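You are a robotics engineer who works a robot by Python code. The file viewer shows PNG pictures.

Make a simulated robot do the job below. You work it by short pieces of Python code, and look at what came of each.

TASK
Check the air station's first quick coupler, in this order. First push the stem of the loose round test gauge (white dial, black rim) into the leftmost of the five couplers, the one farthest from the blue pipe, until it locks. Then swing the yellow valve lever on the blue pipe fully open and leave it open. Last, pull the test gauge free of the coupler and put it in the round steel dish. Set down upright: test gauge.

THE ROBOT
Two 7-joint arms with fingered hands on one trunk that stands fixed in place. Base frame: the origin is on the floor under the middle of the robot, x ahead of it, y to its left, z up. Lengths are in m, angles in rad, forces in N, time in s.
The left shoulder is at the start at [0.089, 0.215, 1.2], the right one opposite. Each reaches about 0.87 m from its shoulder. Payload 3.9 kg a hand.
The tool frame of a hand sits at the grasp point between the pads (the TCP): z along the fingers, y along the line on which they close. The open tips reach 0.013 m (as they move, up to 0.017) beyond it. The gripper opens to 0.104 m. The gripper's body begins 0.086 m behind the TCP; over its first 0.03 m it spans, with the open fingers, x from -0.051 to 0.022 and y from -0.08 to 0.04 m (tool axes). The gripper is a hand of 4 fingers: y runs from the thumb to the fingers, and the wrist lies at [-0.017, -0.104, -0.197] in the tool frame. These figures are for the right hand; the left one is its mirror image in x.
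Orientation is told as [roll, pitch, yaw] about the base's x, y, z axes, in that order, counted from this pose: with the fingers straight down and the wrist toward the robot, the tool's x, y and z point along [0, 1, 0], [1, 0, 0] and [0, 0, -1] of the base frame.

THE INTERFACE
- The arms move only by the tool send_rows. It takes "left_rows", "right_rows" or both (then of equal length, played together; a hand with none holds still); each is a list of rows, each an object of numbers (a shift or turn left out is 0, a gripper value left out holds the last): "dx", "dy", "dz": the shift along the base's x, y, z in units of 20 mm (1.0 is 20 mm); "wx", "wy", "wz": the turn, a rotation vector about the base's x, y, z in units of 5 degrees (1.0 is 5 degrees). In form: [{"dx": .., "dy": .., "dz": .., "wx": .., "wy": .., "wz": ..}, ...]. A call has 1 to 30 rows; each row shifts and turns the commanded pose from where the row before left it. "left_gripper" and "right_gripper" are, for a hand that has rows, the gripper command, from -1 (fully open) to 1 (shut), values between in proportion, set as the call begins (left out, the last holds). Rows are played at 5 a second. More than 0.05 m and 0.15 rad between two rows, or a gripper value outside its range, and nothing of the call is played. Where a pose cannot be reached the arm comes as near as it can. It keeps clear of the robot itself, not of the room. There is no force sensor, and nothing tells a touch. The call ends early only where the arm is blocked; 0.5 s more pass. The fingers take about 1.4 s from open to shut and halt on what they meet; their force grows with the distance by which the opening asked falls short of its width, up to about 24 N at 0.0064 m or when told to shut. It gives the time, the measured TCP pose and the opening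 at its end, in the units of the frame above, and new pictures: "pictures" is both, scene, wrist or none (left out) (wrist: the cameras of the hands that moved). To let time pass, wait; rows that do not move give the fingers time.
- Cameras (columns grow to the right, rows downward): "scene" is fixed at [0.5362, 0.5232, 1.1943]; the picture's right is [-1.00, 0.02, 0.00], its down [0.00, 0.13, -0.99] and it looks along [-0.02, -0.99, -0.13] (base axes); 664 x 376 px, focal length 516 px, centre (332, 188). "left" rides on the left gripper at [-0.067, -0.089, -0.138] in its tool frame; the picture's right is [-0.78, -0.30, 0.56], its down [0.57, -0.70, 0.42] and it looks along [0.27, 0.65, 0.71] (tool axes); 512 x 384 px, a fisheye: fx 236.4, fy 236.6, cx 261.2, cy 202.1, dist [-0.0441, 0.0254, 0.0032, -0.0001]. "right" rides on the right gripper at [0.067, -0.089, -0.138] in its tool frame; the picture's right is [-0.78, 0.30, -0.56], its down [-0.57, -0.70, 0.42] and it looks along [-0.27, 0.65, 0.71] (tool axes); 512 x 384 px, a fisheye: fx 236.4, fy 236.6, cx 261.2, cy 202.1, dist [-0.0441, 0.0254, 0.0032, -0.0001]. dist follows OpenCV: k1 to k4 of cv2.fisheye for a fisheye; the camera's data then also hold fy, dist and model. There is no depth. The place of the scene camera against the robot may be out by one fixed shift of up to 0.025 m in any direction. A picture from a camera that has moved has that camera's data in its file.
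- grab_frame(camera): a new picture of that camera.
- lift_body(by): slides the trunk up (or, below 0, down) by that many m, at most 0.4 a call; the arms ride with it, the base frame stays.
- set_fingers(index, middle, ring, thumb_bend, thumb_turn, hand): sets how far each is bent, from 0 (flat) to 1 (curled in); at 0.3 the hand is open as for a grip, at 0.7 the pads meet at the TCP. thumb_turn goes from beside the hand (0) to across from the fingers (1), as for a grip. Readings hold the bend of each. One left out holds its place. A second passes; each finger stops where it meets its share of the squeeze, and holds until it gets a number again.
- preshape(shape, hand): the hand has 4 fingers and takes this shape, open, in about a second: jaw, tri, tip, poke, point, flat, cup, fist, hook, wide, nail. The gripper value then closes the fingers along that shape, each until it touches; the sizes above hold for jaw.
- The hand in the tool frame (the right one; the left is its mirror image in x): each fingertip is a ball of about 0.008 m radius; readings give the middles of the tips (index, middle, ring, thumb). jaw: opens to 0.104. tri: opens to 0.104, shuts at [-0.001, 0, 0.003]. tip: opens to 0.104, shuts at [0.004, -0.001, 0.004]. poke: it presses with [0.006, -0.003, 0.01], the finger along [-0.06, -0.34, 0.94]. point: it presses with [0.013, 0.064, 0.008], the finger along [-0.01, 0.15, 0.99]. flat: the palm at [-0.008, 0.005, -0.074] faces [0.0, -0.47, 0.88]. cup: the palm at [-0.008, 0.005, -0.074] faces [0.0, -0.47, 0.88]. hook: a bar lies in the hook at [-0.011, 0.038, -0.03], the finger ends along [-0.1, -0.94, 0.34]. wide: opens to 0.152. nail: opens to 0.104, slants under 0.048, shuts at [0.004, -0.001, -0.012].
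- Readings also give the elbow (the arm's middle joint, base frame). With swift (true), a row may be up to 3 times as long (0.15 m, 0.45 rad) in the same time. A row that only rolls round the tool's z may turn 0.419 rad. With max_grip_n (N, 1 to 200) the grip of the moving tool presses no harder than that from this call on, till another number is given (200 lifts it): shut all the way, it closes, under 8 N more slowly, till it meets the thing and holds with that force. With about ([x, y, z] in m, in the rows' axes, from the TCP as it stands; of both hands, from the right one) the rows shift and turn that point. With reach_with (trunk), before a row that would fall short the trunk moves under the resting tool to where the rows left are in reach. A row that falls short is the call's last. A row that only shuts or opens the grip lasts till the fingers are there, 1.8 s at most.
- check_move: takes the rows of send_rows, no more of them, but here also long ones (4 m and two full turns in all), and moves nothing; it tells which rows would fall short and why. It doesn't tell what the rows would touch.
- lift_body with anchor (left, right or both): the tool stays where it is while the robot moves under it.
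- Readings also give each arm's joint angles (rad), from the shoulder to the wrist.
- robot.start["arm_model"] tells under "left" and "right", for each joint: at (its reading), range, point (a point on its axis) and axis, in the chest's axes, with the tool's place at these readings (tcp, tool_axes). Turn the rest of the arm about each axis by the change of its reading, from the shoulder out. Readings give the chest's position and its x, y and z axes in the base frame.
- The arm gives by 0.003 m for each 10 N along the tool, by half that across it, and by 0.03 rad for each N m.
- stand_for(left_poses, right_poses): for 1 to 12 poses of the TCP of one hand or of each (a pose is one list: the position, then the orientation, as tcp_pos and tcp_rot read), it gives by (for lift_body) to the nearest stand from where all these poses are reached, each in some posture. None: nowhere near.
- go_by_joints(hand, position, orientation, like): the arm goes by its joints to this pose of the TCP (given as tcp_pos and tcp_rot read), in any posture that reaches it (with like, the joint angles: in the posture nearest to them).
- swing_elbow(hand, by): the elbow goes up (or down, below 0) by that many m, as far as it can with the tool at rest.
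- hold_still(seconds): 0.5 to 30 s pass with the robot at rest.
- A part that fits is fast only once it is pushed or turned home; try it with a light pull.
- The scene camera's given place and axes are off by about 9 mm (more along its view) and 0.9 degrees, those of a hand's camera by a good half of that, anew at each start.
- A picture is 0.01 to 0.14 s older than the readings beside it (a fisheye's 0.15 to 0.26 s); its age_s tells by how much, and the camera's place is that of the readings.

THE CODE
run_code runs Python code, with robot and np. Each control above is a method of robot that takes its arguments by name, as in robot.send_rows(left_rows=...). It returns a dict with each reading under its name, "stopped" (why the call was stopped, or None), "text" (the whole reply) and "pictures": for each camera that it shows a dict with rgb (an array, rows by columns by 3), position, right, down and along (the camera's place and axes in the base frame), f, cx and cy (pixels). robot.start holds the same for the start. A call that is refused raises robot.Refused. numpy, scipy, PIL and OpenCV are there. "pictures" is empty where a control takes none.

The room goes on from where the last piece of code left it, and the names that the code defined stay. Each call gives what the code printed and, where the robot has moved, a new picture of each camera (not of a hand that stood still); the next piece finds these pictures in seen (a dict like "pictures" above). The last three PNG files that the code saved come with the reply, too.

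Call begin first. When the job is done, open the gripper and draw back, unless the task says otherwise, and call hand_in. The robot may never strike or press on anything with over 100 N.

Request:
begin()

```text
The code runs in /workdir/runs/start0.
time: 0.0
left_tcp_pos: [0.6055, -0.046, 1.264]
left_tcp_rot: [0.001, -0.001, -0.001]
left_width: 0.1036
left_shape: jaw
left_bend: [0.3, 0.3, 0.3, 0.3, 0.98]
left_fingertips: [[-0.0117, 0.0592, 0.0031], [0.0109, 0.0602, 0.0041], [0.0347, 0.0597, 0.0004], [-0.0002, -0.0595, 0.0012]]
left_joint angles: [1.986, 0.653, -1.157, 1.084, -1.747, 1.588, -2.288]
left_elbow: [0.3386, 0.2463, 1.3404]
right_tcp_pos: [0.4342, -0.4232, 1.1605]
right_tcp_rot: [0.0, 0.0, -0.001]
right_width: 0.1038
right_shape: jaw
right_bend: [0.3, 0.3, 0.3, 0.3, 0.98]
right_fingertips: [[0.013, 0.0588, 0.0025], [-0.0105, 0.0607, 0.0046], [-0.0351, 0.0594, 0.0], [0.0, -0.06, 0.0009]]
right_joint angles: [0.269, 1.038, 0.616, 2.239, 1.225, -2.007, 0.393]
right_elbow: [0.1549, -0.4765, 1.055]
trunk travel left (down, up): [-0.625, 0.315]
chest position: [-0.0003, 0.0005, 1.1731]
chest axes: [[1.0, -0.0002, -0.0002], [0.0002, 1.0, 0.0001], [0.0002, -0.0001, 1.0]]
at 0 s; pictures: scene, right, left
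```

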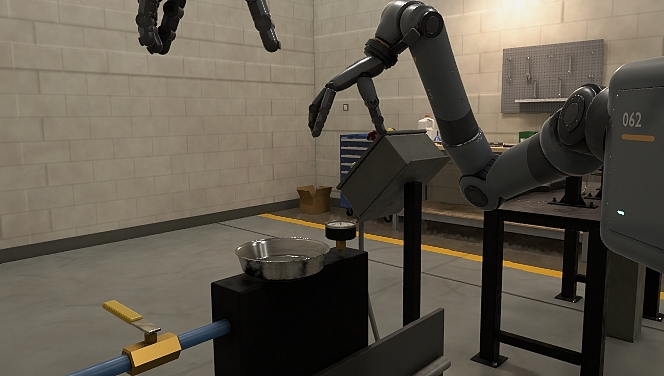

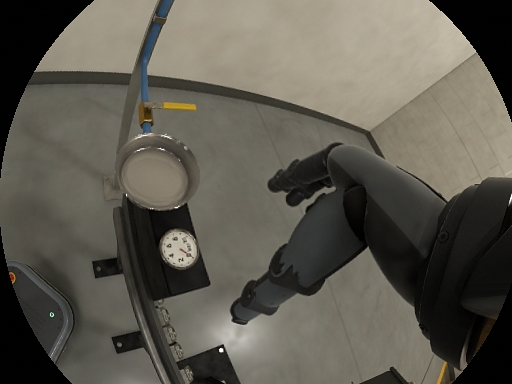

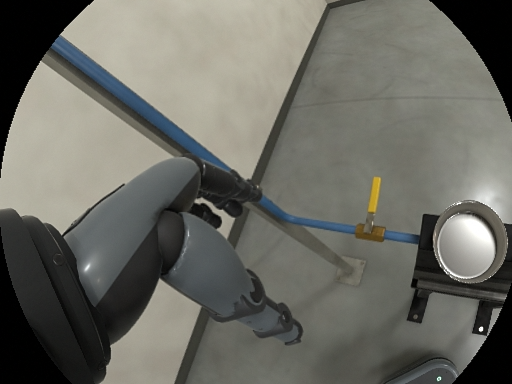

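```python
import numpy as np, cv2
from PIL import Image
s=robot.start
print(s.keys())
for k,v in s['pictures'].items():
    print(k,{a:(b if a!='rgb' else b.shape) for a,b in v.items()})
    im=Image.fromarray(v['rgb']); im.resize((im.width*2,im.height*2),Image.LANCZOS).save(f'{k}.png')
print(s['arm_model'])
print(s.get('text'))
```

```text
dict_keys(['stopped', 'text', 'time', 'left_tcp_pos', 'left_tcp_rot', 'left_width', 'left_shape', 'left_bend', 'left_fingertips', 'left_joint angles', 'left_elbow', 'right_tcp_pos', 'right_tcp_rot', 'right_width', 'right_shape', 'right_bend', 'right_fingertips', 'right_joint angles', 'right_elbow', 'trunk travel left (down, up)', 'chest position', 'chest axes', 'pictures', 'arm_model'])
scene {'position': array([0.5362, 0.5232, 1.1943]), 'right': array([-0.9997,  0.0248,  0.    ]), 'down': array([ 0.0033,  0.1347, -0.9909]), 'along': array([-0.0245, -0.9906, -0.1347]), 'f': 516.5, 'cx': 332.0, 'cy': 188.0, 'age_s': 0.028, 'rgb': (376, 664, 3)}
right {'position': array([ 0.3455, -0.3559,  1.2972]), 'right': array([ 0.2958, -0.7757,  0.5575]), 'down': array([-0.701 , -0.5727, -0.4251]), 'along': array([ 0.6489, -0.2651, -0.7131]), 'f': 236.4, 'cx': 261.2, 'cy': 202.1, 'fy': 236.6, 'dist': array([-0.0441,  0.0254,  0.0032, -0.0001]), 'model': 'fisheye', 'age_s': 0.237, 'rgb': (384, 512, 3)}
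left {'position': array([ 0.5154, -0.1132,  1.4032]), 'right': array([-0.2968, -0.7749, -0.558 ]), 'down': array([-0.7007,  0.5737, -0.4241]), 'along': array([ 0.6488,  0.2652, -0.7133]), 'f': 236.4, 'cx': 261.2, 'cy': 202.1, 'fy': 236.6, 'dist': array([-0.0441,  0.0254,  0.0032, -0.0001]), 'model': 'fisheye', 'age_s': 0.224, 'rgb': (384, 512, 3)}
{'left': {'at': [1.98566, 0.65275, -1.15733, 1.0842, -1.74742, 1.58895, -2.28865], 'range': [[-1.15192, 2.96706], [-0.40143, 2.56563], [-2.56563, 2.56563], [0.03491, 2.51327], [-2.86234, 2.86234], [-2.00713, 2.00713], [-3.00197, 3.00197]], 'point': [[0.0698, 0.1537, 0.0001], [0.0886, 0.2147, 0.0276], [0.1631, 0.2337, 0.0678], [0.3407, 0.2491, 0.1682], [0.4176, 0.1862, 0.2221], [0.4998, -0.0288, 0.2894], [0.5329, -0.0288, 0.2455]], 'axis': [[0.0001, -0.9554, -0.2954], [-0.4032, -0.2703, 0.8743], [-0.8587, -0.2184, -0.4635], [0.4963, -0.1292, -0.8585], [-0.5143, 0.7529, -0.4106], [0.6013, 0.658, 0.4533], [-0.602, 0.0, 0.7985]], 'slides': [False, False, False, False, False, False, False], 'tcp': [0.6043, -0.0456, 0.0929], 'tool_axes': [[-0.0003, 1.0, -0.0002], [1.0, 0.0003, 0.0002], [0.0002, -0.0002, -1.0]]}, 'right': {'at': [0.26965, 1.03847, 0.61575, 2.23961, 1.2247, -2.008, 0.3927], 'range': [[-1.15192, 2.96706], [-0.40143, 2.56563], [-2.56563, 2.56563], [0.03491, 2.51327], [-2.86234, 2.86234], [-2.00713, 2.00713], [-3.00197, 3.00197]], 'point': [[0.0698, -0.1534, 0.0001], [0.0753, -0.2227, 0.0008], [0.0924, -0.2967, -0.041], [0.1526, -0.4765, -0.1179], [0.215, -0.4629, -0.0246], [0.3297, -0.4395, 0.1847], [0.3628, -0.4395, 0.1408]], 'axis': [[-0.0001, -0.9553, 0.2957], [-0.9638, -0.0787, -0.2546], [0.1971, -0.8538, -0.4819], [-0.7032, -0.4656, 0.5373], [0.4138, 0.3466, 0.8418], [0.3054, -0.924, 0.2303], [0.6018, -0.0001, -0.7986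]], 'slides': [False, False, False, False, False, False, False], 'tcp': [0.4341, -0.4227, -0.0118], 'tool_axes': [[0.0002, 1.0, 0.0], [1.0, -0.0002, 0.0], [0.0, 0.0, -1.0]]}}
time: 0.0
left_tcp_pos: [0.6055, -0.046, 1.264]
left_tcp_rot: [0.001, -0.001, -0.001]
left_width: 0.1036
left_shape: jaw
left_bend: [0.3, 0.3, 0.3, 0.3, 0.98]
left_fingertips: [[-0.0117, 0.0592, 0.0031], [0.0109, 0.0602, 0.0041], [0.0347, 0.0597, 0.0004], [-0.0002, -0.0595, 0.0012]]
left_joint angles: [1.986, 0.653, -1.157, 1.084, -1.747, 1.588, -2.288]
left_elbow: [0.3386, 0.2463, 1.3404]
right_tcp_pos: [0.4342, -0.4232, 1.1605]
right_tcp_rot: [0.0, 0.0, -0.001]
right_width: 0.1038
right_shape: jaw
right_bend: [0.3, 0.3, 0.3, 0.3, 0.98]
right_fingertips: [[0.013, 0.0588, 0.0025], [-0.0105, 0.0607, 0.0046], [-0.0351, 0.0594, 0.0], [0.0, -0.06, 0.0009]]
right_joint angles: [0.269, 1.038, 0.616, 2.239, 1.225, -2.007, 0.393]
right_elbow: [0.1549, -0.4765, 1.055]
trunk travel left (down, up): [-0.625, 0.315]
chest position: [-0.0003, 0.0005, 1.1731]
chest axes: [[1.0, -0.0002, -0.0002], [0.0002, 1.0, 0.0001], [0.0002, -0.0001, 1.0]]
at 0 s; pictures: scene.png, right.png, left.png
```

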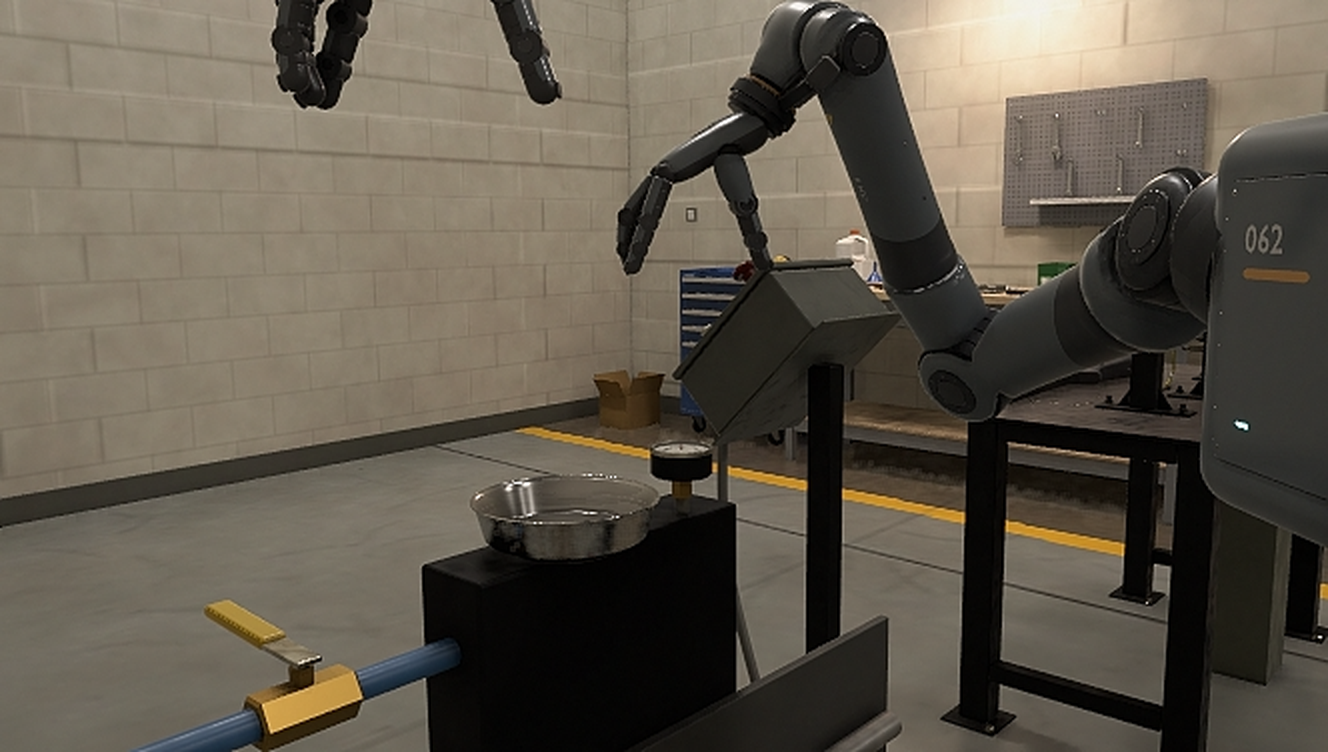

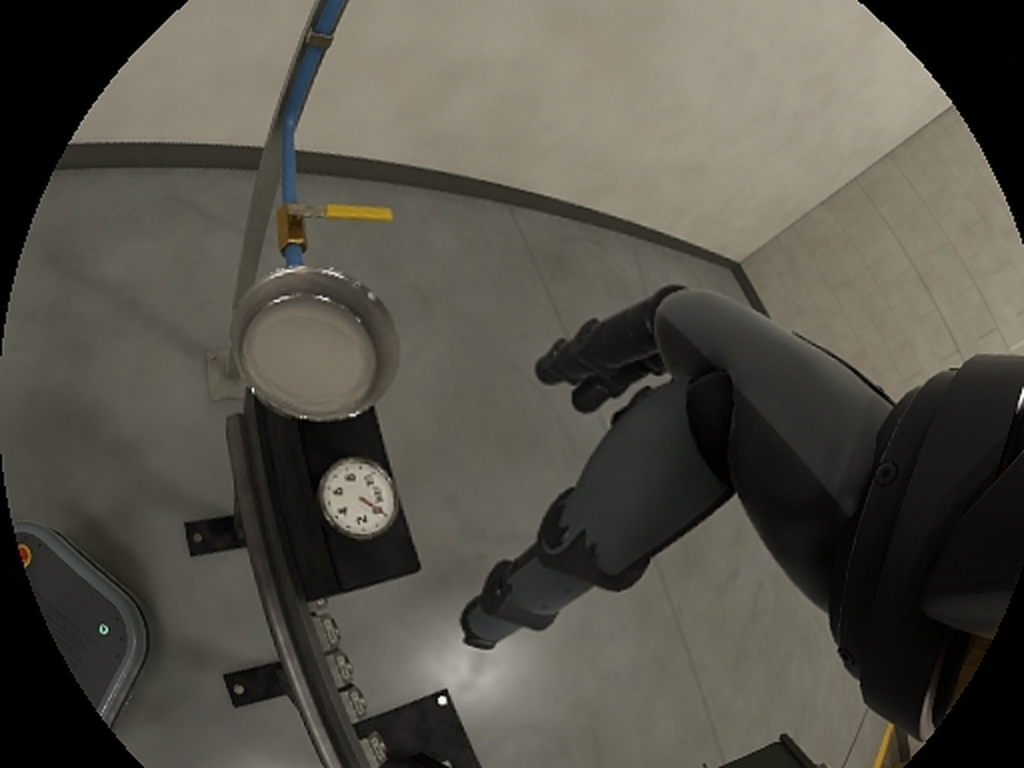

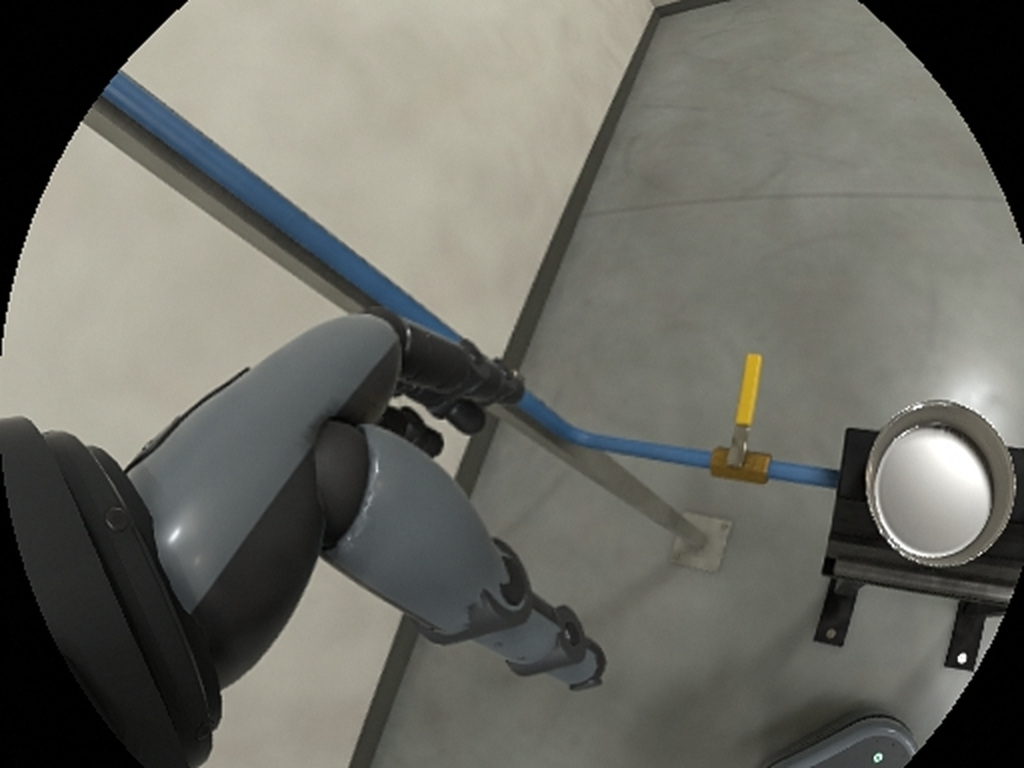

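```python
from scipy.spatial.transform import Rotation as Rot
def ray(c,u,v):
    R=np.array([c['right'],c['down'],c['along']]).T
    if c.get('model')=='fisheye':
        K=np.array([[c['f'],0,c['cx']],[0,c['fy'],c['cy']],[0,0,1.]])
        x=(u-c['cx'])/c['f']; y=(v-c['cy'])/c['fy']; td=np.hypot(x,y); k=c['dist']
        t=td
        for _ in range(30):
            f=t*(1+k[0]*t**2+k[1]*t**4+k[2]*t**6+k[3]*t**8)-td
            df=1+3*k[0]*t**2+5*k[1]*t**4+7*k[2]*t**6+9*k[3]*t**8
            t-=f/df
        d=np.array([np.sin(t)*x/max(td,1e-9),np.sin(t)*y/max(td,1e-9),np.cos(t)])
    else:
        d=np.array([(u-c['cx'])/c['f'],(v-c['cy'])/c['f'],1.])
    d=R@d
    return np.array(c['position'],float),d/np.linalg.norm(d)
def proj(c,P):
    P=np.atleast_2d(np.array(P,float))
    R=np.array([c['right'],c['down'],c['along']])
    q=(P-np.array(c['position']))@R.T
    if c.get('model')=='fisheye':
        r=np.hypot(q[:,0],q[:,1]); t=np.arctan2(r,q[:,2]); k=c['dist']
        td=t*(1+k[0]*t**2+k[1]*t**4+k[2]*t**6+k[3]*t**8)
        return np.c_[c['cx']+c['f']*td*q[:,0]/np.maximum(r,1e-9),c['cy']+c['fy']*td*q[:,1]/np.maximum(r,1e-9)]
    return np.c_[c['cx']+c['f']*q[:,0]/q[:,2],c['cy']+c['f']*q[:,1]/q[:,2]]
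def tri(*obs):
    A=np.zeros((3,3));b=np.zeros(3);rs=[]
    for c,u,v in obs:
        o,d=ray(c,u,v);M=np.eye(3)-np.outer(d,d);A+=M;b+=M@o;rs.append((o,M))
    p=np.linalg.solve(A,b)
    return p,[round(float(np.linalg.norm(M@(p-o))),4) for o,M in rs]
def onz(c,u,v,z):
    o,d=ray(c,u,v);return o+d*(z-o[2])/d[2]
np.set_printoptions(precision=4,suppress=True,linewidth=160)
P0=s['pictures'];S,R_,L_=P0['scene'],P0['right'],P0['left']
print('gauge',tri((S,341,224.5),(R_,179,249)))
print('dish',tri((S,282,249),(R_,158,171),(L_,470,241)))
print('lever tip',tri((S,108,302),(R_,195.5,107.5),(L_,377,177.5)))
print('lever pivot',tri((S,151,329),(R_,147,105),(L_,368,229)))
print('block corner near+x',tri((S,211,283),(L_,423,214)))
print('block far corners',onz(R_,210,285,0.97),onz(R_,170,295,0.97))
print('pipe elbow',tri((R_,144,63),(L_,287,218)))
def crop(c,box,k,name,grid=False,gamma=1.0):
    a=c['rgb']
    if gamma!=1.0: a=(255*(a/255.)**gamma).astype(np.uint8)
    im=Image.fromarray(a).crop(box); im=im.resize((im.width*k,im.height*k),Image.BICUBIC); im.save(name); return im
crop(R_,(100,200,260,384),6,'a.png',gamma=0.6)
crop(S,(200,190,460,376),5,'b.png',gamma=0.6)
```

```text
gauge (array([ 0.4809, -0.388 ,  0.9971]), [0.0178, 0.0178])
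dish (array([ 0.5675, -0.2847,  0.9771]), [0.0302, 0.0098, 0.0239])
lever tip (array([ 0.8315, -0.2277,  0.9093]), [0.0241, 0.0038, 0.0221])
lever pivot (array([ 0.7374, -0.1358,  0.9069]), [0.0244, 0.0045, 0.022])
block corner near+x (array([ 0.6786, -0.2454,  0.9385]), [0.0243, 0.0243])
block far corners [ 0.4494 -0.4539  0.97  ] [ 0.4051 -0.4076  0.97  ]
pipe elbow (array([0.8985, 0.0259, 0.8734]), [0.0089, 0.0089])
at 0 s; pictures: a.png, b.png
```

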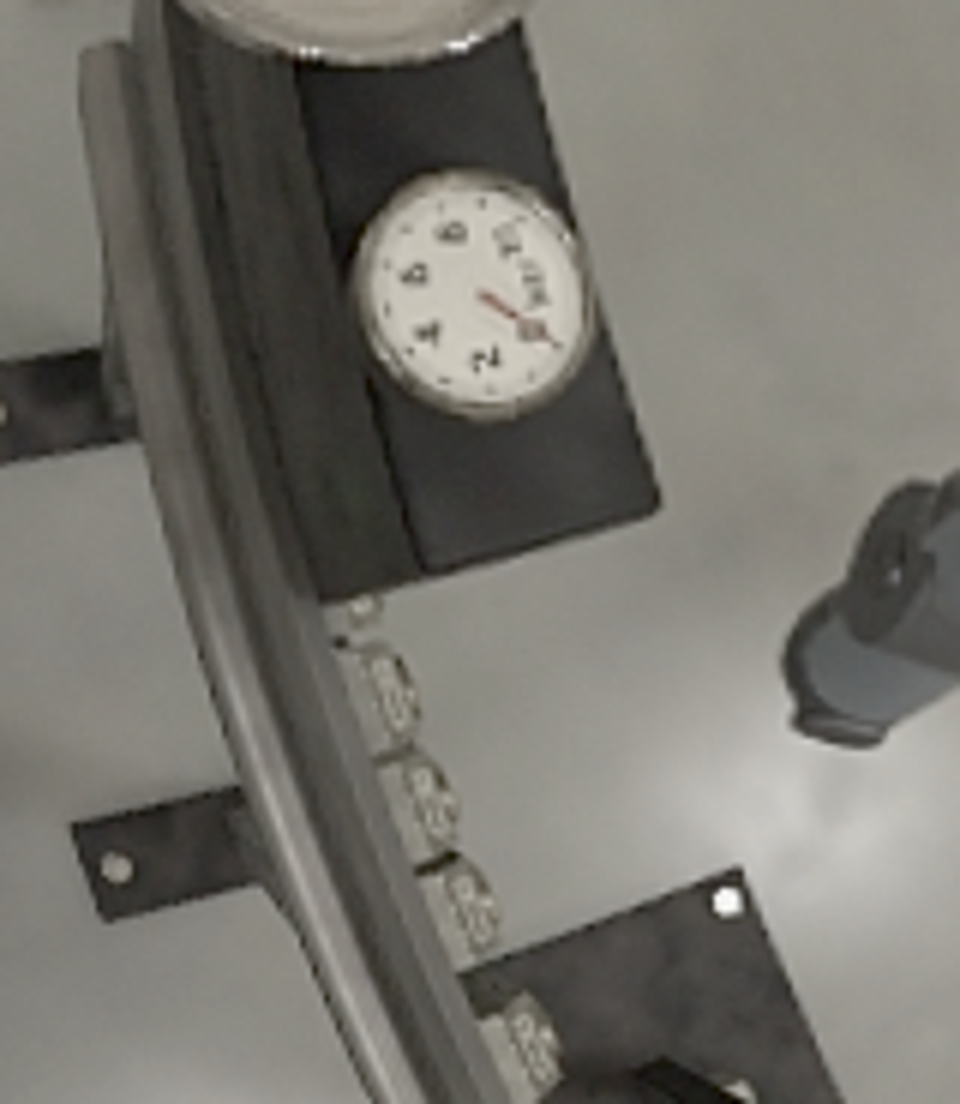

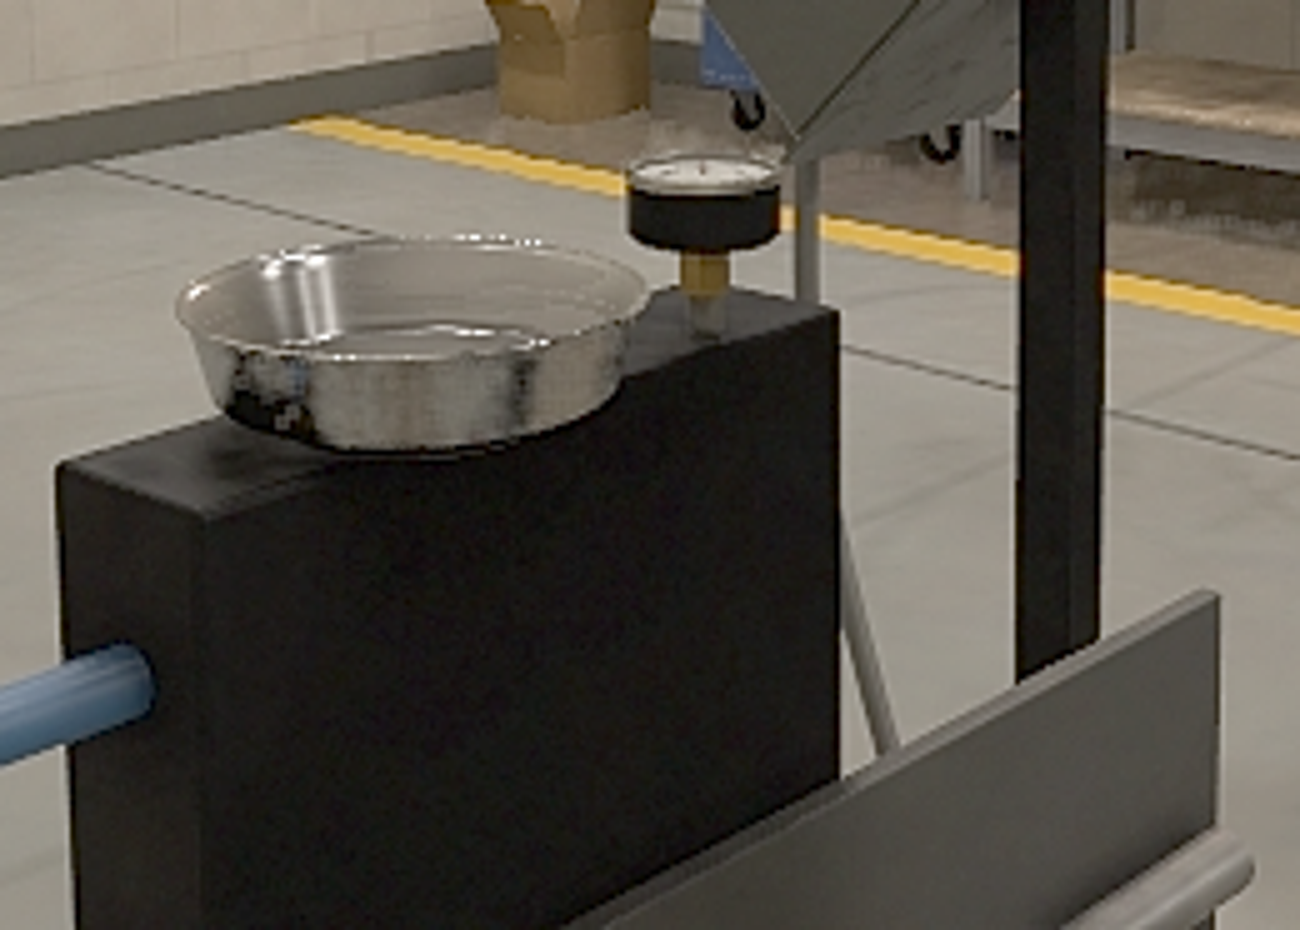

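```python
R0=np.array([[0,1,0],[1,0,0],[0,0,-1.]]).T
def Rof(rpy): return Rot.from_euler('xyz',rpy).as_matrix()@R0
def rpyof(R): return Rot.from_matrix(R@R0.T).as_euler('xyz')
st=dict(s)
cmd={h:(np.array(s[h+'_tcp_pos'],float),Rof(s[h+'_tcp_rot'])) for h in('left','right')}
def upd(r):
    global st
    st.update({k:v for k,v in r.items() if k!='pictures'}); return r
def pose(h): return np.array(st[h+'_tcp_pos'],float),Rof(st[h+'_tcp_rot'])
def mkrows(p0,Ra,p1,Rb,step=0.02,astep=0.09,n=None):
    dp=np.array(p1)-p0; rv=Rot.from_matrix(Rb@Ra.T).as_rotvec()
    if n is None: n=max(1,int(np.ceil(np.linalg.norm(dp)/step-1e-9)),int(np.ceil(np.linalg.norm(rv)/astep-1e-9)))
    d=dp/n/0.02; w=np.degrees(rv)/n/5
    return [dict(dx=float(d[0]),dy=float(d[1]),dz=float(d[2]),wx=float(w[0]),wy=float(w[1]),wz=float(w[2])) for _ in range(n)]
def rep(h):
    print(h,'t',st['time'],'pos',st[h+'_tcp_pos'],'rot',st[h+'_tcp_rot'],'w',st[h+'_width'],'stop',st['stopped'],'\n   q',st[h+'_joint angles'],'elbow',st[h+'_elbow'])
def chk(h,p=None,R=None):
    p0,Ra=pose(h)
    p=p0 if p is None else np.array(p,float); R=Ra if R is None else R
    rows=mkrows(p0,Ra,p,R,0.04,0.13)
    if len(rows)>30: rows=mkrows(p0,Ra,p,R,n=30)
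    r=robot.check_move(**{h+'_rows':rows}); print(r['text']); return r
def move(h,p=None,R=None,step=0.02,astep=0.09,quiet=False,**kw):
    p0,Ra=pose(h)
    p=p0 if p is None else np.array(p,float); R=Ra if R is None else R
    rows=mkrows(p0,Ra,p,R,step,astep)
    for i in range(0,len(rows),30):
        r=upd(robot.send_rows(**{h+'_rows':rows[i:i+30]},**kw))
        if r['stopped']: print(r['text']); break
    if not quiet: rep(h)
    return r
views={}
def snap(cam,name=None):
    r=robot.grab_frame(camera=cam)
    c=r['pictures'][cam]
    if name: views[name]=c
    return c
views['R0']=R_;views['L0']=L_;views['S0']=S
for uv in [(160,301),(165,315),(171,333),(178,351),(188,374)]:
    print([onz(R_,*uv,z) for z in (0.6,0.7,0.8)])
chk('right',[0.45,-0.40,1.22],Rof([0,0,-0.8]))
```

```text
[array([ 0.4405, -0.4479,  0.6   ]), array([ 0.4269, -0.4347,  0.7   ]), array([ 0.4133, -0.4215,  0.8   ])]
[array([ 0.4106, -0.479 ,  0.6   ]), array([ 0.4012, -0.4614,  0.7   ]), array([ 0.3919, -0.4437,  0.8   ])]
[array([ 0.3699, -0.5173,  0.6   ]), array([ 0.3664, -0.4941,  0.7   ]), array([ 0.3629, -0.471 ,  0.8   ])]
[array([ 0.3285, -0.5579,  0.6   ]), array([ 0.3309, -0.5289,  0.7   ]), array([ 0.3334, -0.4999,  0.8   ])]
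[array([ 0.273, -0.613,  0.6  ]), array([ 0.2834, -0.5761,  0.7   ]), array([ 0.2938, -0.5392,  0.8   ])]
every row is in reach
right fingertips at the last pose, as now bent (base frame): [[0.5, -0.434, 1.217], [0.484, -0.45, 1.216], [0.466, -0.466, 1.22], [0.409, -0.357, 1.219]]
at 0 s; pictures: scene
```

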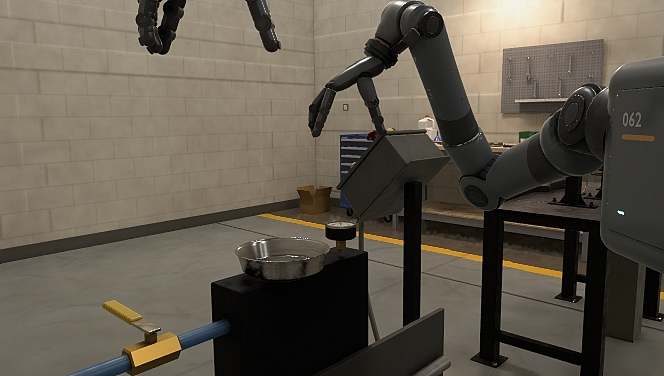

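```python
move('right',[0.45,-0.40,1.22],Rof([0,0,-0.8]))
c=snap('right','R1'); crop(c,(0,0,512,384),2,'a.png',gamma=0.7)
```

```text
right t 2.3 pos [0.4491, -0.3997, 1.2201] rot [-0.001, 0.0, -0.796] w 0.1038 stop None 
   q [0.115, 1.805, 0.499, 2.18, 1.466, -1.845, 1.375] elbow [0.1002, -0.501, 1.25]
at 2 s; pictures: scene, right, a.png
```

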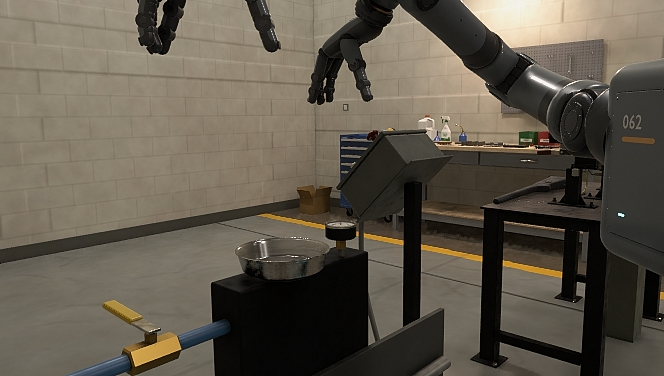

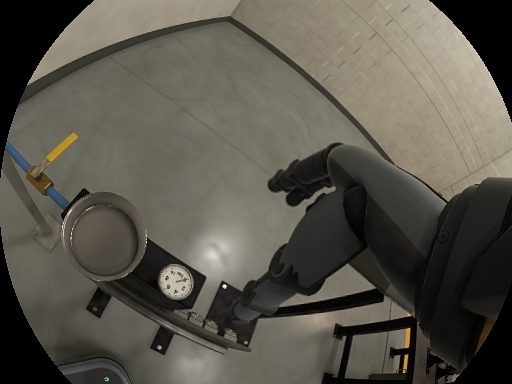

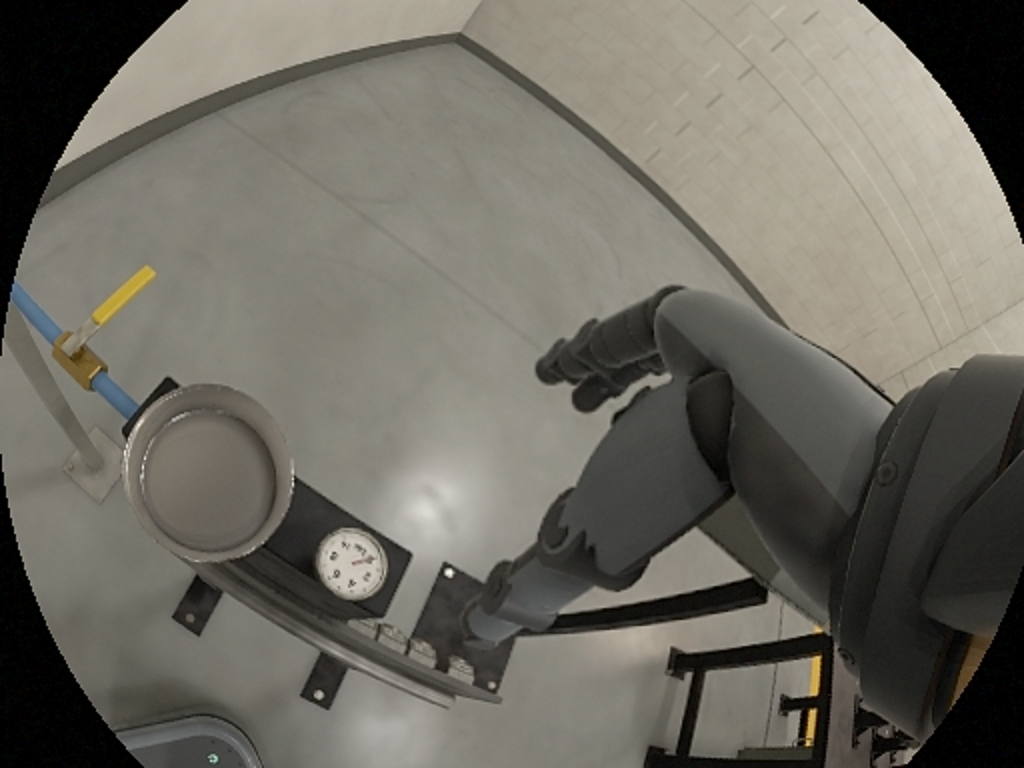

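```python
R1=views['R1']
print('gauge',tri((R_,179.3,249),(R1,175.8,281.8)))
print('lever tip',tri((R_,195.5,107.5),(L_,377,177.5),(R1,76,135)))
print('block corner',tri((R_,210,285),(R1,206,277.5)))
print('block corner2',tri((R_,171,295),(R1,191,308.5)))
print('plate end',tri((S,444,308),(R1,250,350)))
print('post top',tri((S,412,182),(R1,382,296)))
print('post base',onz(R1,235,316,0))
print('last coupler',tri((R_,188,374),(R1,230,334)))
crop(R1,(150,250,290,370),8,'a.png',gamma=0.7)
crop(S,(300,100,520,376),4,'b.png',gamma=0.6)
```

```text
gauge (array([ 0.4569, -0.3848,  1.0117]), [0.0007, 0.0007])
lever tip (array([ 0.8111, -0.2347,  0.915 ]), [0.0062, 0.0118, 0.009])
block corner (array([ 0.4536, -0.4581,  0.9573]), [0.0004, 0.0004])
block corner2 (array([ 0.4087, -0.4114,  0.9558]), [0.0003, 0.0003])
plate end (array([ 0.2435, -0.5795,  0.7758]), [0.0149, 0.0149])
post top (array([ 0.2573, -0.8697,  1.0307]), [0.0277, 0.0277])
post base [ 0.2038 -0.9649  0.    ]
last coupler (array([ 0.2865, -0.5621,  0.735 ]), [0.0012, 0.0012])
at 2 s; pictures: a.png, b.png
```

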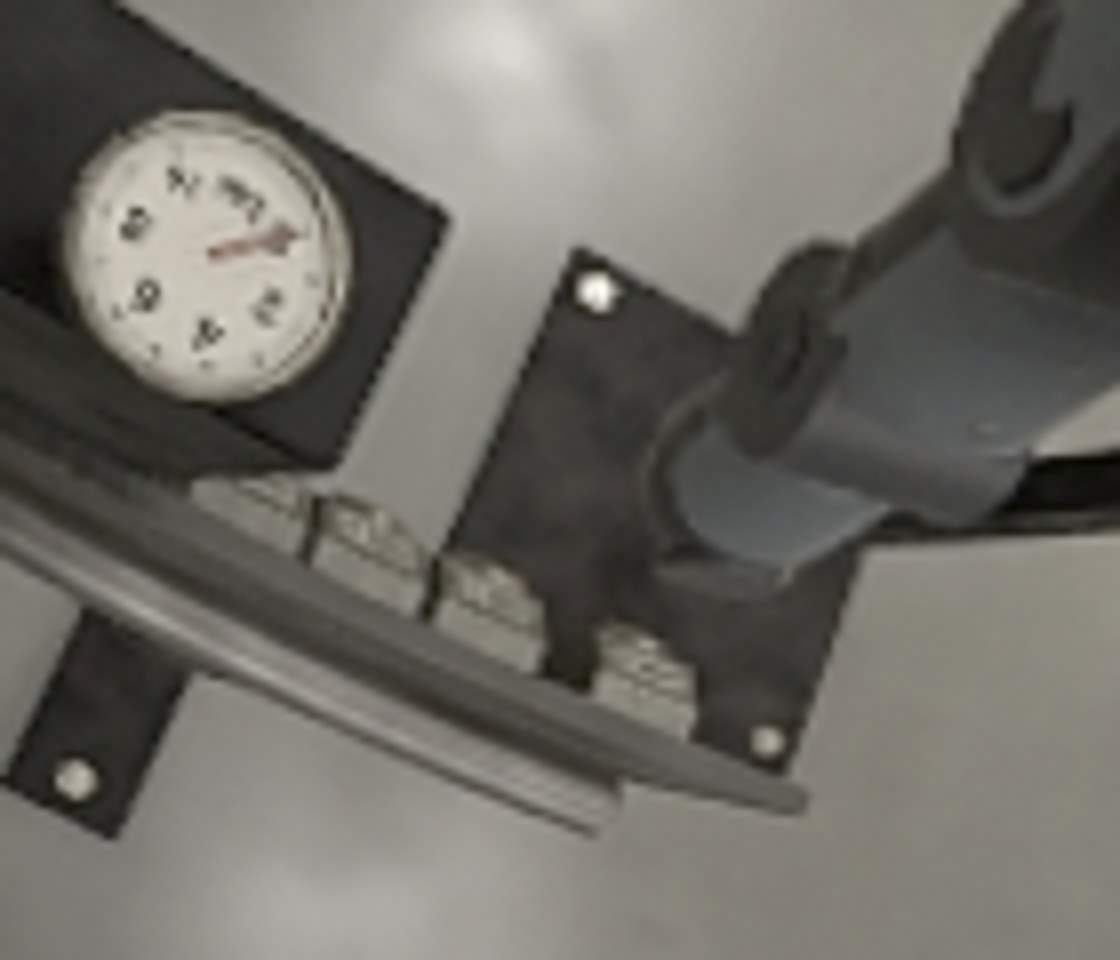

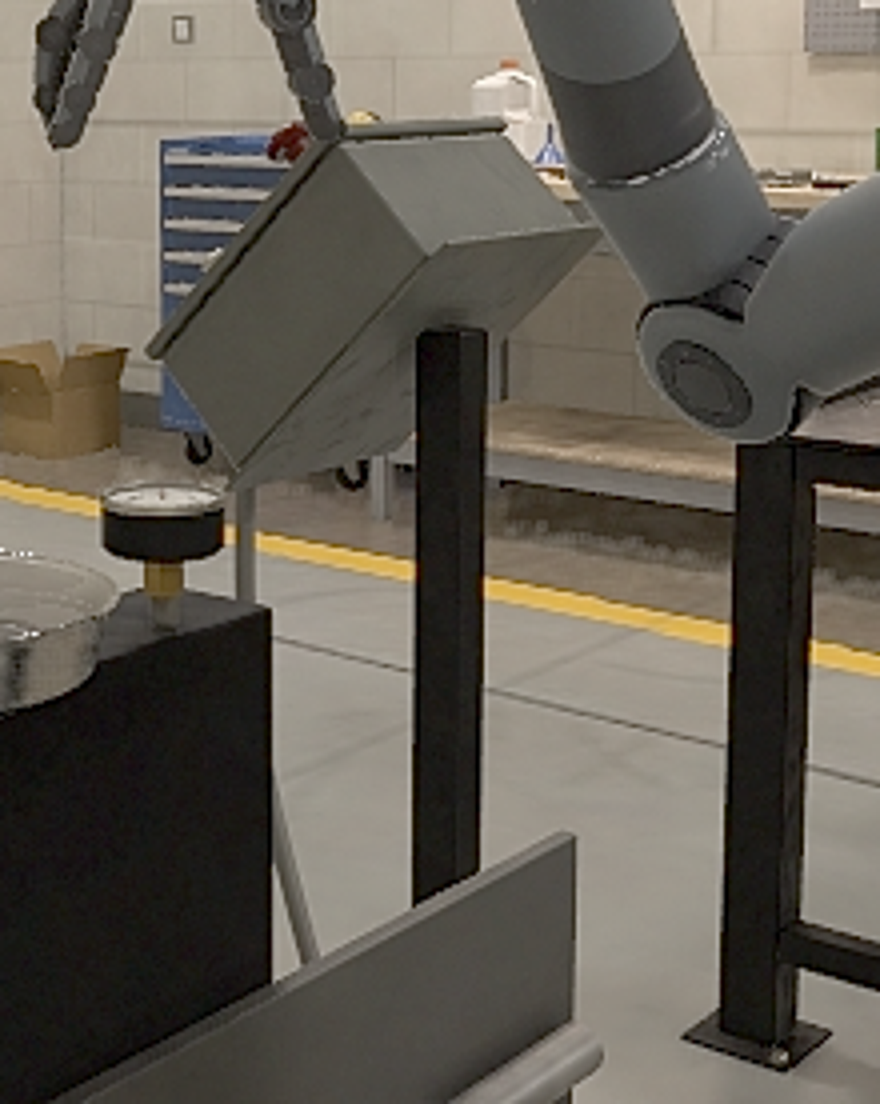

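```python
r=chk('right',[0.60,-0.62,1.12],Rof([0,0,0.0]))
move('right',[0.60,-0.62,1.12],Rof([0,0,0.0]))
c=snap('right','R2'); crop(c,(0,0,512,384),2,'a.png',gamma=0.7)
```

```text
every row is in reach
right fingertips at the last pose, as now bent (base frame): [[0.661, -0.608, 1.117], [0.662, -0.631, 1.116], [0.662, -0.655, 1.12], [0.542, -0.619, 1.119]]
right t 6.0 pos [0.602, -0.6203, 1.1189] rot [-0.001, 0.002, -0.006] w 0.1038 stop None 
   q [0.84, 1.419, -0.305, 1.101, 1.44, -1.36, -0.176] elbow [0.2047, -0.4869, 1.1893]
at 6 s; pictures: scene, right, a.png
```

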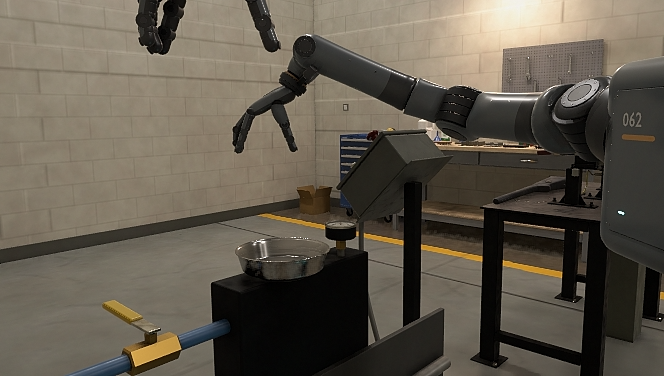

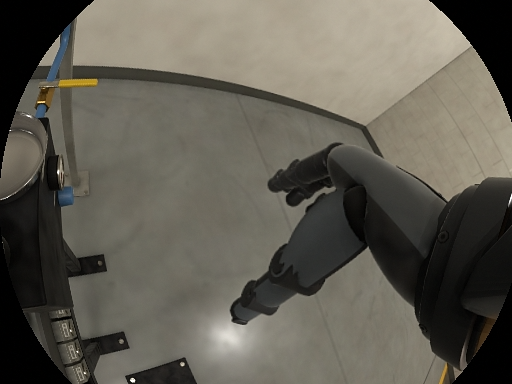

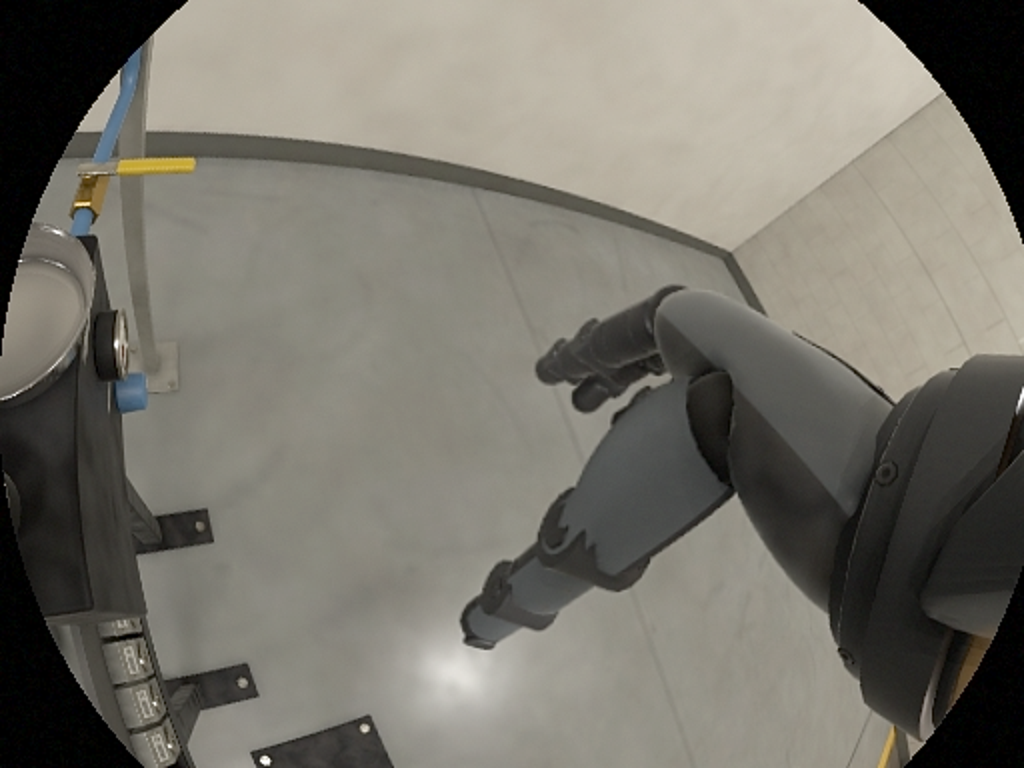

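```python
from scipy.optimize import least_squares
AM=s['arm_model']
def fk(h,q,chest=None,allp=False):
    m=AM[h]; chest=np.array(st['chest position'] if chest is None else chest,float)
    R=np.eye(3);t=np.zeros(3);pts=[];axs=[]
    for i in range(7):
        p=np.array(m['point'][i]);a=np.array(m['axis'][i]);a=a/np.linalg.norm(a)
        pts.append(R@p+t+chest);axs.append(R@a)
        Ri=Rot.from_rotvec(a*(q[i]-m['at'][i])).as_matrix()
        t=t+R@(p-Ri@p);R=R@Ri
    tcp=R@np.array(m['tcp'])+t+chest; Rt=R@np.array(m['tool_axes']).T
    return (tcp,Rt,np.array(pts),np.array(axs)) if allp else (tcp,Rt)
print(fk('right',st['right_joint angles']),st['right_tcp_pos'],st['chest position'])
def ik(h,p,R,q0,chest=None,wq=0.01,iters=60,margin=0.03):
    rg=np.array(AM[h]['range']);lo=rg[:,0]+margin;hi=rg[:,1]-margin
    q=np.clip(np.array(q0,float),lo,hi)
    for it in range(iters):
        t,Rt,pts,axs=fk(h,q,chest,True)
        e=np.r_[p-t,0.3*Rot.from_matrix(R@Rt.T).as_rotvec()]
        if np.linalg.norm(e)<1e-4:break
        J=np.r_[np.cross(axs,t-pts).T,0.3*axs.T]
        fr=np.ones(7,bool)
        for _ in range(3):
            Jf=J*fr; dq=Jf.T@np.linalg.solve(Jf@Jf.T+1e-4*np.eye(6),e)
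            bad=((q>=hi-1e-6)&(dq>0))|((q<=lo+1e-6)&(dq<0))
            if not bad.any():break
            fr&=~bad
        dq*=min(1,0.4/max(np.abs(dq).max(),1e-9))
        q=np.clip(q+dq,lo,hi)
    return q,np.linalg.norm(e)
R2=views['R2']
print('block corner',tri((R_,210,285),(R1,206,277.5),(R2,46,305)))
print('lever tip',tri((R_,195.5,107.5),(R1,76,135),(R2,97,82)))
crop(R2,(0,270,140,384),8,'a.png',gamma=0.7)
C=np.array([0.30,-0.57,0.73])
for rpy,p in [([0,0.6,-0.8],[0.42,-0.62,0.95]),([0,0.8,-0.8],[0.42,-0.62,0.92]),([0.5,0.3,-0.8],[0.45,-0.62,0.95]),([0.6,0.6,0],[0.5,-0.62,0.95]),([0.4,0.6,-0.4],[0.5,-0.62,0.95])]:
    Rt=Rof(rpy);p=np.array(p)
    cam=dict(R2);cam['position']=p+Rt@[0.067,-0.089,-0.138];cam['right']=Rt@[-0.78,0.30,-0.56];cam['down']=Rt@[-0.57,-0.70,0.42];cam['along']=Rt@[-0.27,0.65,0.71]
    q,e=ik('right',p,Rt,st['right_joint angles'])
    print(rpy,p,'cam',cam['position'],proj(cam,C),q,round(e,4),fk('right',q,None,True)[2][[3,5]])
```

```text
(array([ 0.6025, -0.6197,  1.1191]), array([[ 0.0059,  1.    , -0.0009],
       [ 1.    , -0.0059,  0.0003],
       [ 0.0003, -0.0009, -1.    ]])) [0.602, -0.6203, 1.1189] [0.0009, -0.0004, 1.1716]
block corner (array([ 0.4594, -0.4667,  0.9335]), [0.0024, 0.005, 0.0031])
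lever tip (array([ 0.8112, -0.2405,  0.9223]), [0.0048, 0.0048, 0.0033])
[0, 0.6, -0.8] [ 0.42 -0.62  0.95] cam [ 0.4712 -0.5765  1.1141] [[209.1801 288.5972]] [ 0.0464  1.7121 -0.1944  1.4376  1.704  -1.4068  0.6574] 0.0 [[ 0.1033 -0.5099  1.2081]
 [ 0.4252 -0.6495  1.1711]]
[0, 0.8, -0.8] [ 0.42 -0.62  0.92] cam [ 0.4938 -0.5999  1.08  ] [[222.5036 272.6022]] [ 0.3895  1.4704 -0.3838  1.1554  1.588  -1.664   0.5373] 0.0001 [[ 0.1508 -0.5036  1.152 ]
 [ 0.4554 -0.6806  1.1318]]
[0.5, 0.3, -0.8] [ 0.45 -0.62  0.95] cam [ 0.417  -0.5966  1.1227] [[274.0367 366.621 ]] [-0.6737  1.4808  0.5641  1.6323  1.6744 -0.9485  0.8159] 0.0001 [[ 0.0181 -0.5099  1.1708]
 [ 0.3361 -0.6592  1.1379]]
[0.6, 0.6, 0] [ 0.5  -0.62  0.95] cam [ 0.5122 -0.6426  1.1255] [[225.6121 337.8409]] [ 0.9494  1.2044 -0.4542  0.4668  1.5616 -1.8275 -0.2036] 0.0371 [[ 0.2567 -0.4563  1.1605]
 [ 0.4879 -0.7228  1.1531]]
[0.4, 0.6, -0.4] [ 0.5  -0.62  0.95] cam [ 0.5151 -0.6177  1.1267] [[236.6907 343.3595]] [ 0.6643  1.323  -0.3579  0.8342  1.5981 -1.6058  0.2166] 0.0 [[ 0.2037 -0.4847  1.1438]
 [ 0.4755 -0.7095  1.1529]]
at 6 s; pictures: a.png
```

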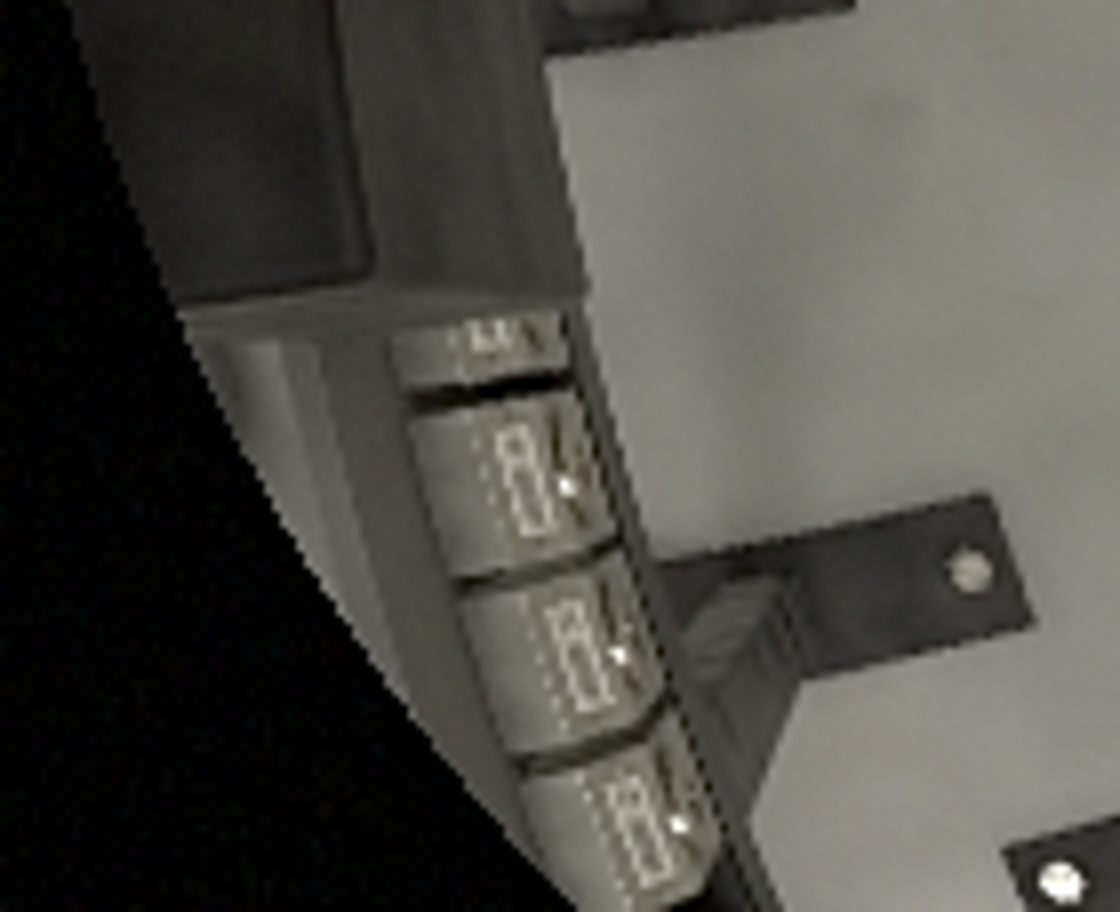

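```python
print('post plate', onz(R2,182.5,364,0.01),onz(R2,132.5,380.5,0.01),onz(R1,224.5,286.5,0.01),onz(R1,246,342.5,0.01),onz(R_,221,350,0.01))
r=chk('right',[0.50,-0.60,1.12],Rof([0,0.5,-1.3]))
move('right',[0.50,-0.60,1.12],Rof([0,0.5,-1.3]))
c=snap('right','R3'); crop(c,(0,0,512,384),2,'a.png',gamma=0.7)
```

```text
post plate [ 0.4224 -0.9614  0.01  ] [ 0.2239 -0.7613  0.01  ] [ 0.4072 -0.9652  0.01  ] [ 0.0123 -0.9604  0.01  ] [ 0.4212 -0.9579  0.01  ]
every row is in reach
right fingertips at the last pose, as now bent (base frame): [[0.525, -0.645, 1.089], [0.503, -0.652, 1.088], [0.48, -0.66, 1.091], [0.485, -0.549, 1.148]]
right t 9.8 pos [0.5011, -0.5983, 1.1194] rot [0.0, 0.5, -1.298] w 0.1038 stop None 
   q [0.787, 1.545, -0.368, 1.276, 1.375, -1.899, 1.185] elbow [0.1779, -0.4938, 1.2103]
at 10 s; pictures: scene, right, a.png
```

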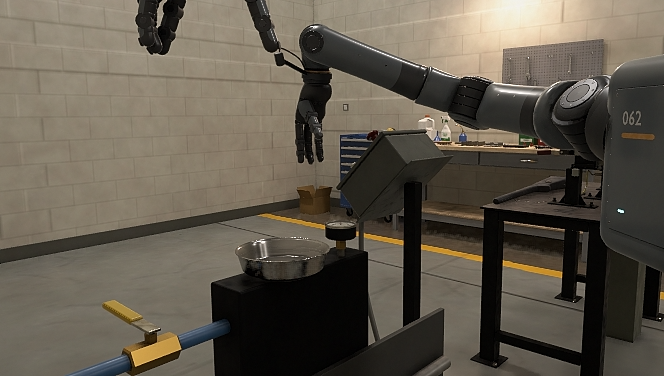

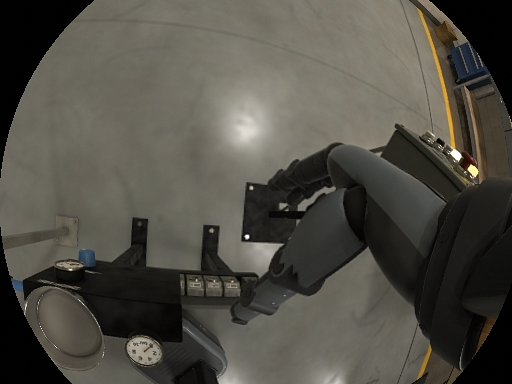

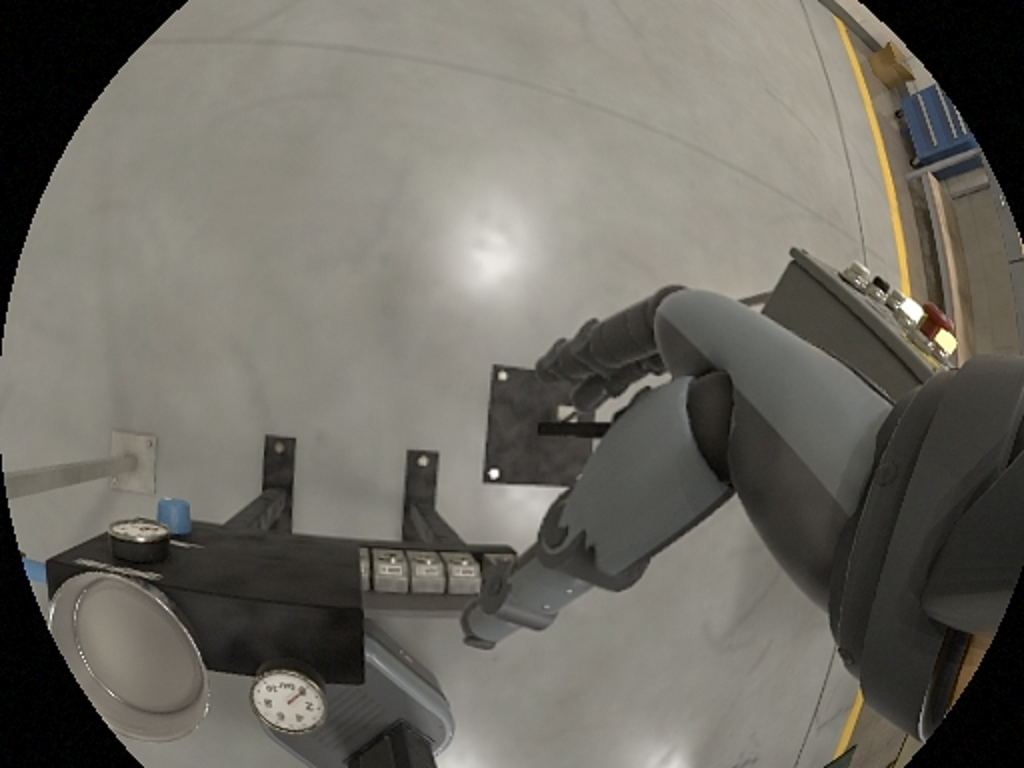

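```python
R3=views['R3']
print('box corner',tri((S,337,189),(R3,396,124.5)))
print('gauge',tri((R_,179.3,249),(R1,175.8,281.8),(R3,144.3,350)))
print('block corner front',tri((R_,210,285),(R1,206,277.5),(R3,181.5,305)))
print('block corner back',tri((R_,171,295),(R1,191,308.5),(R3,181.5,341)))
print('block corner front R',tri((L_,423,214),(R3,23.5,280)))
print('S block corner back', proj(S,[0.4087,-0.4114,0.9558]), 'gauge',proj(S,[0.4569,-0.3848,1.0117]))
crop(R3,(160,250,280,330),10,'a.png',gamma=0.8)
```

```text
box corner (array([ 0.4623, -0.9802,  0.9979]), [0.0246, 0.0246])
gauge (array([ 0.459 , -0.3911,  0.9913]), [0.0071, 0.0006, 0.0067])
block corner front (array([ 0.4558, -0.469 ,  0.9341]), [0.0066, 0.0011, 0.0062])
block corner back (array([ 0.4081, -0.4193,  0.932 ]), [0.0065, 0.0009, 0.0061])
block corner front R (array([ 0.6617, -0.2545,  0.9117]), [0.0002, 0.0002])
S block corner back [[388.0446 247.1266]] gauge [[363.658  220.5567]]
at 10 s; pictures: a.png
```

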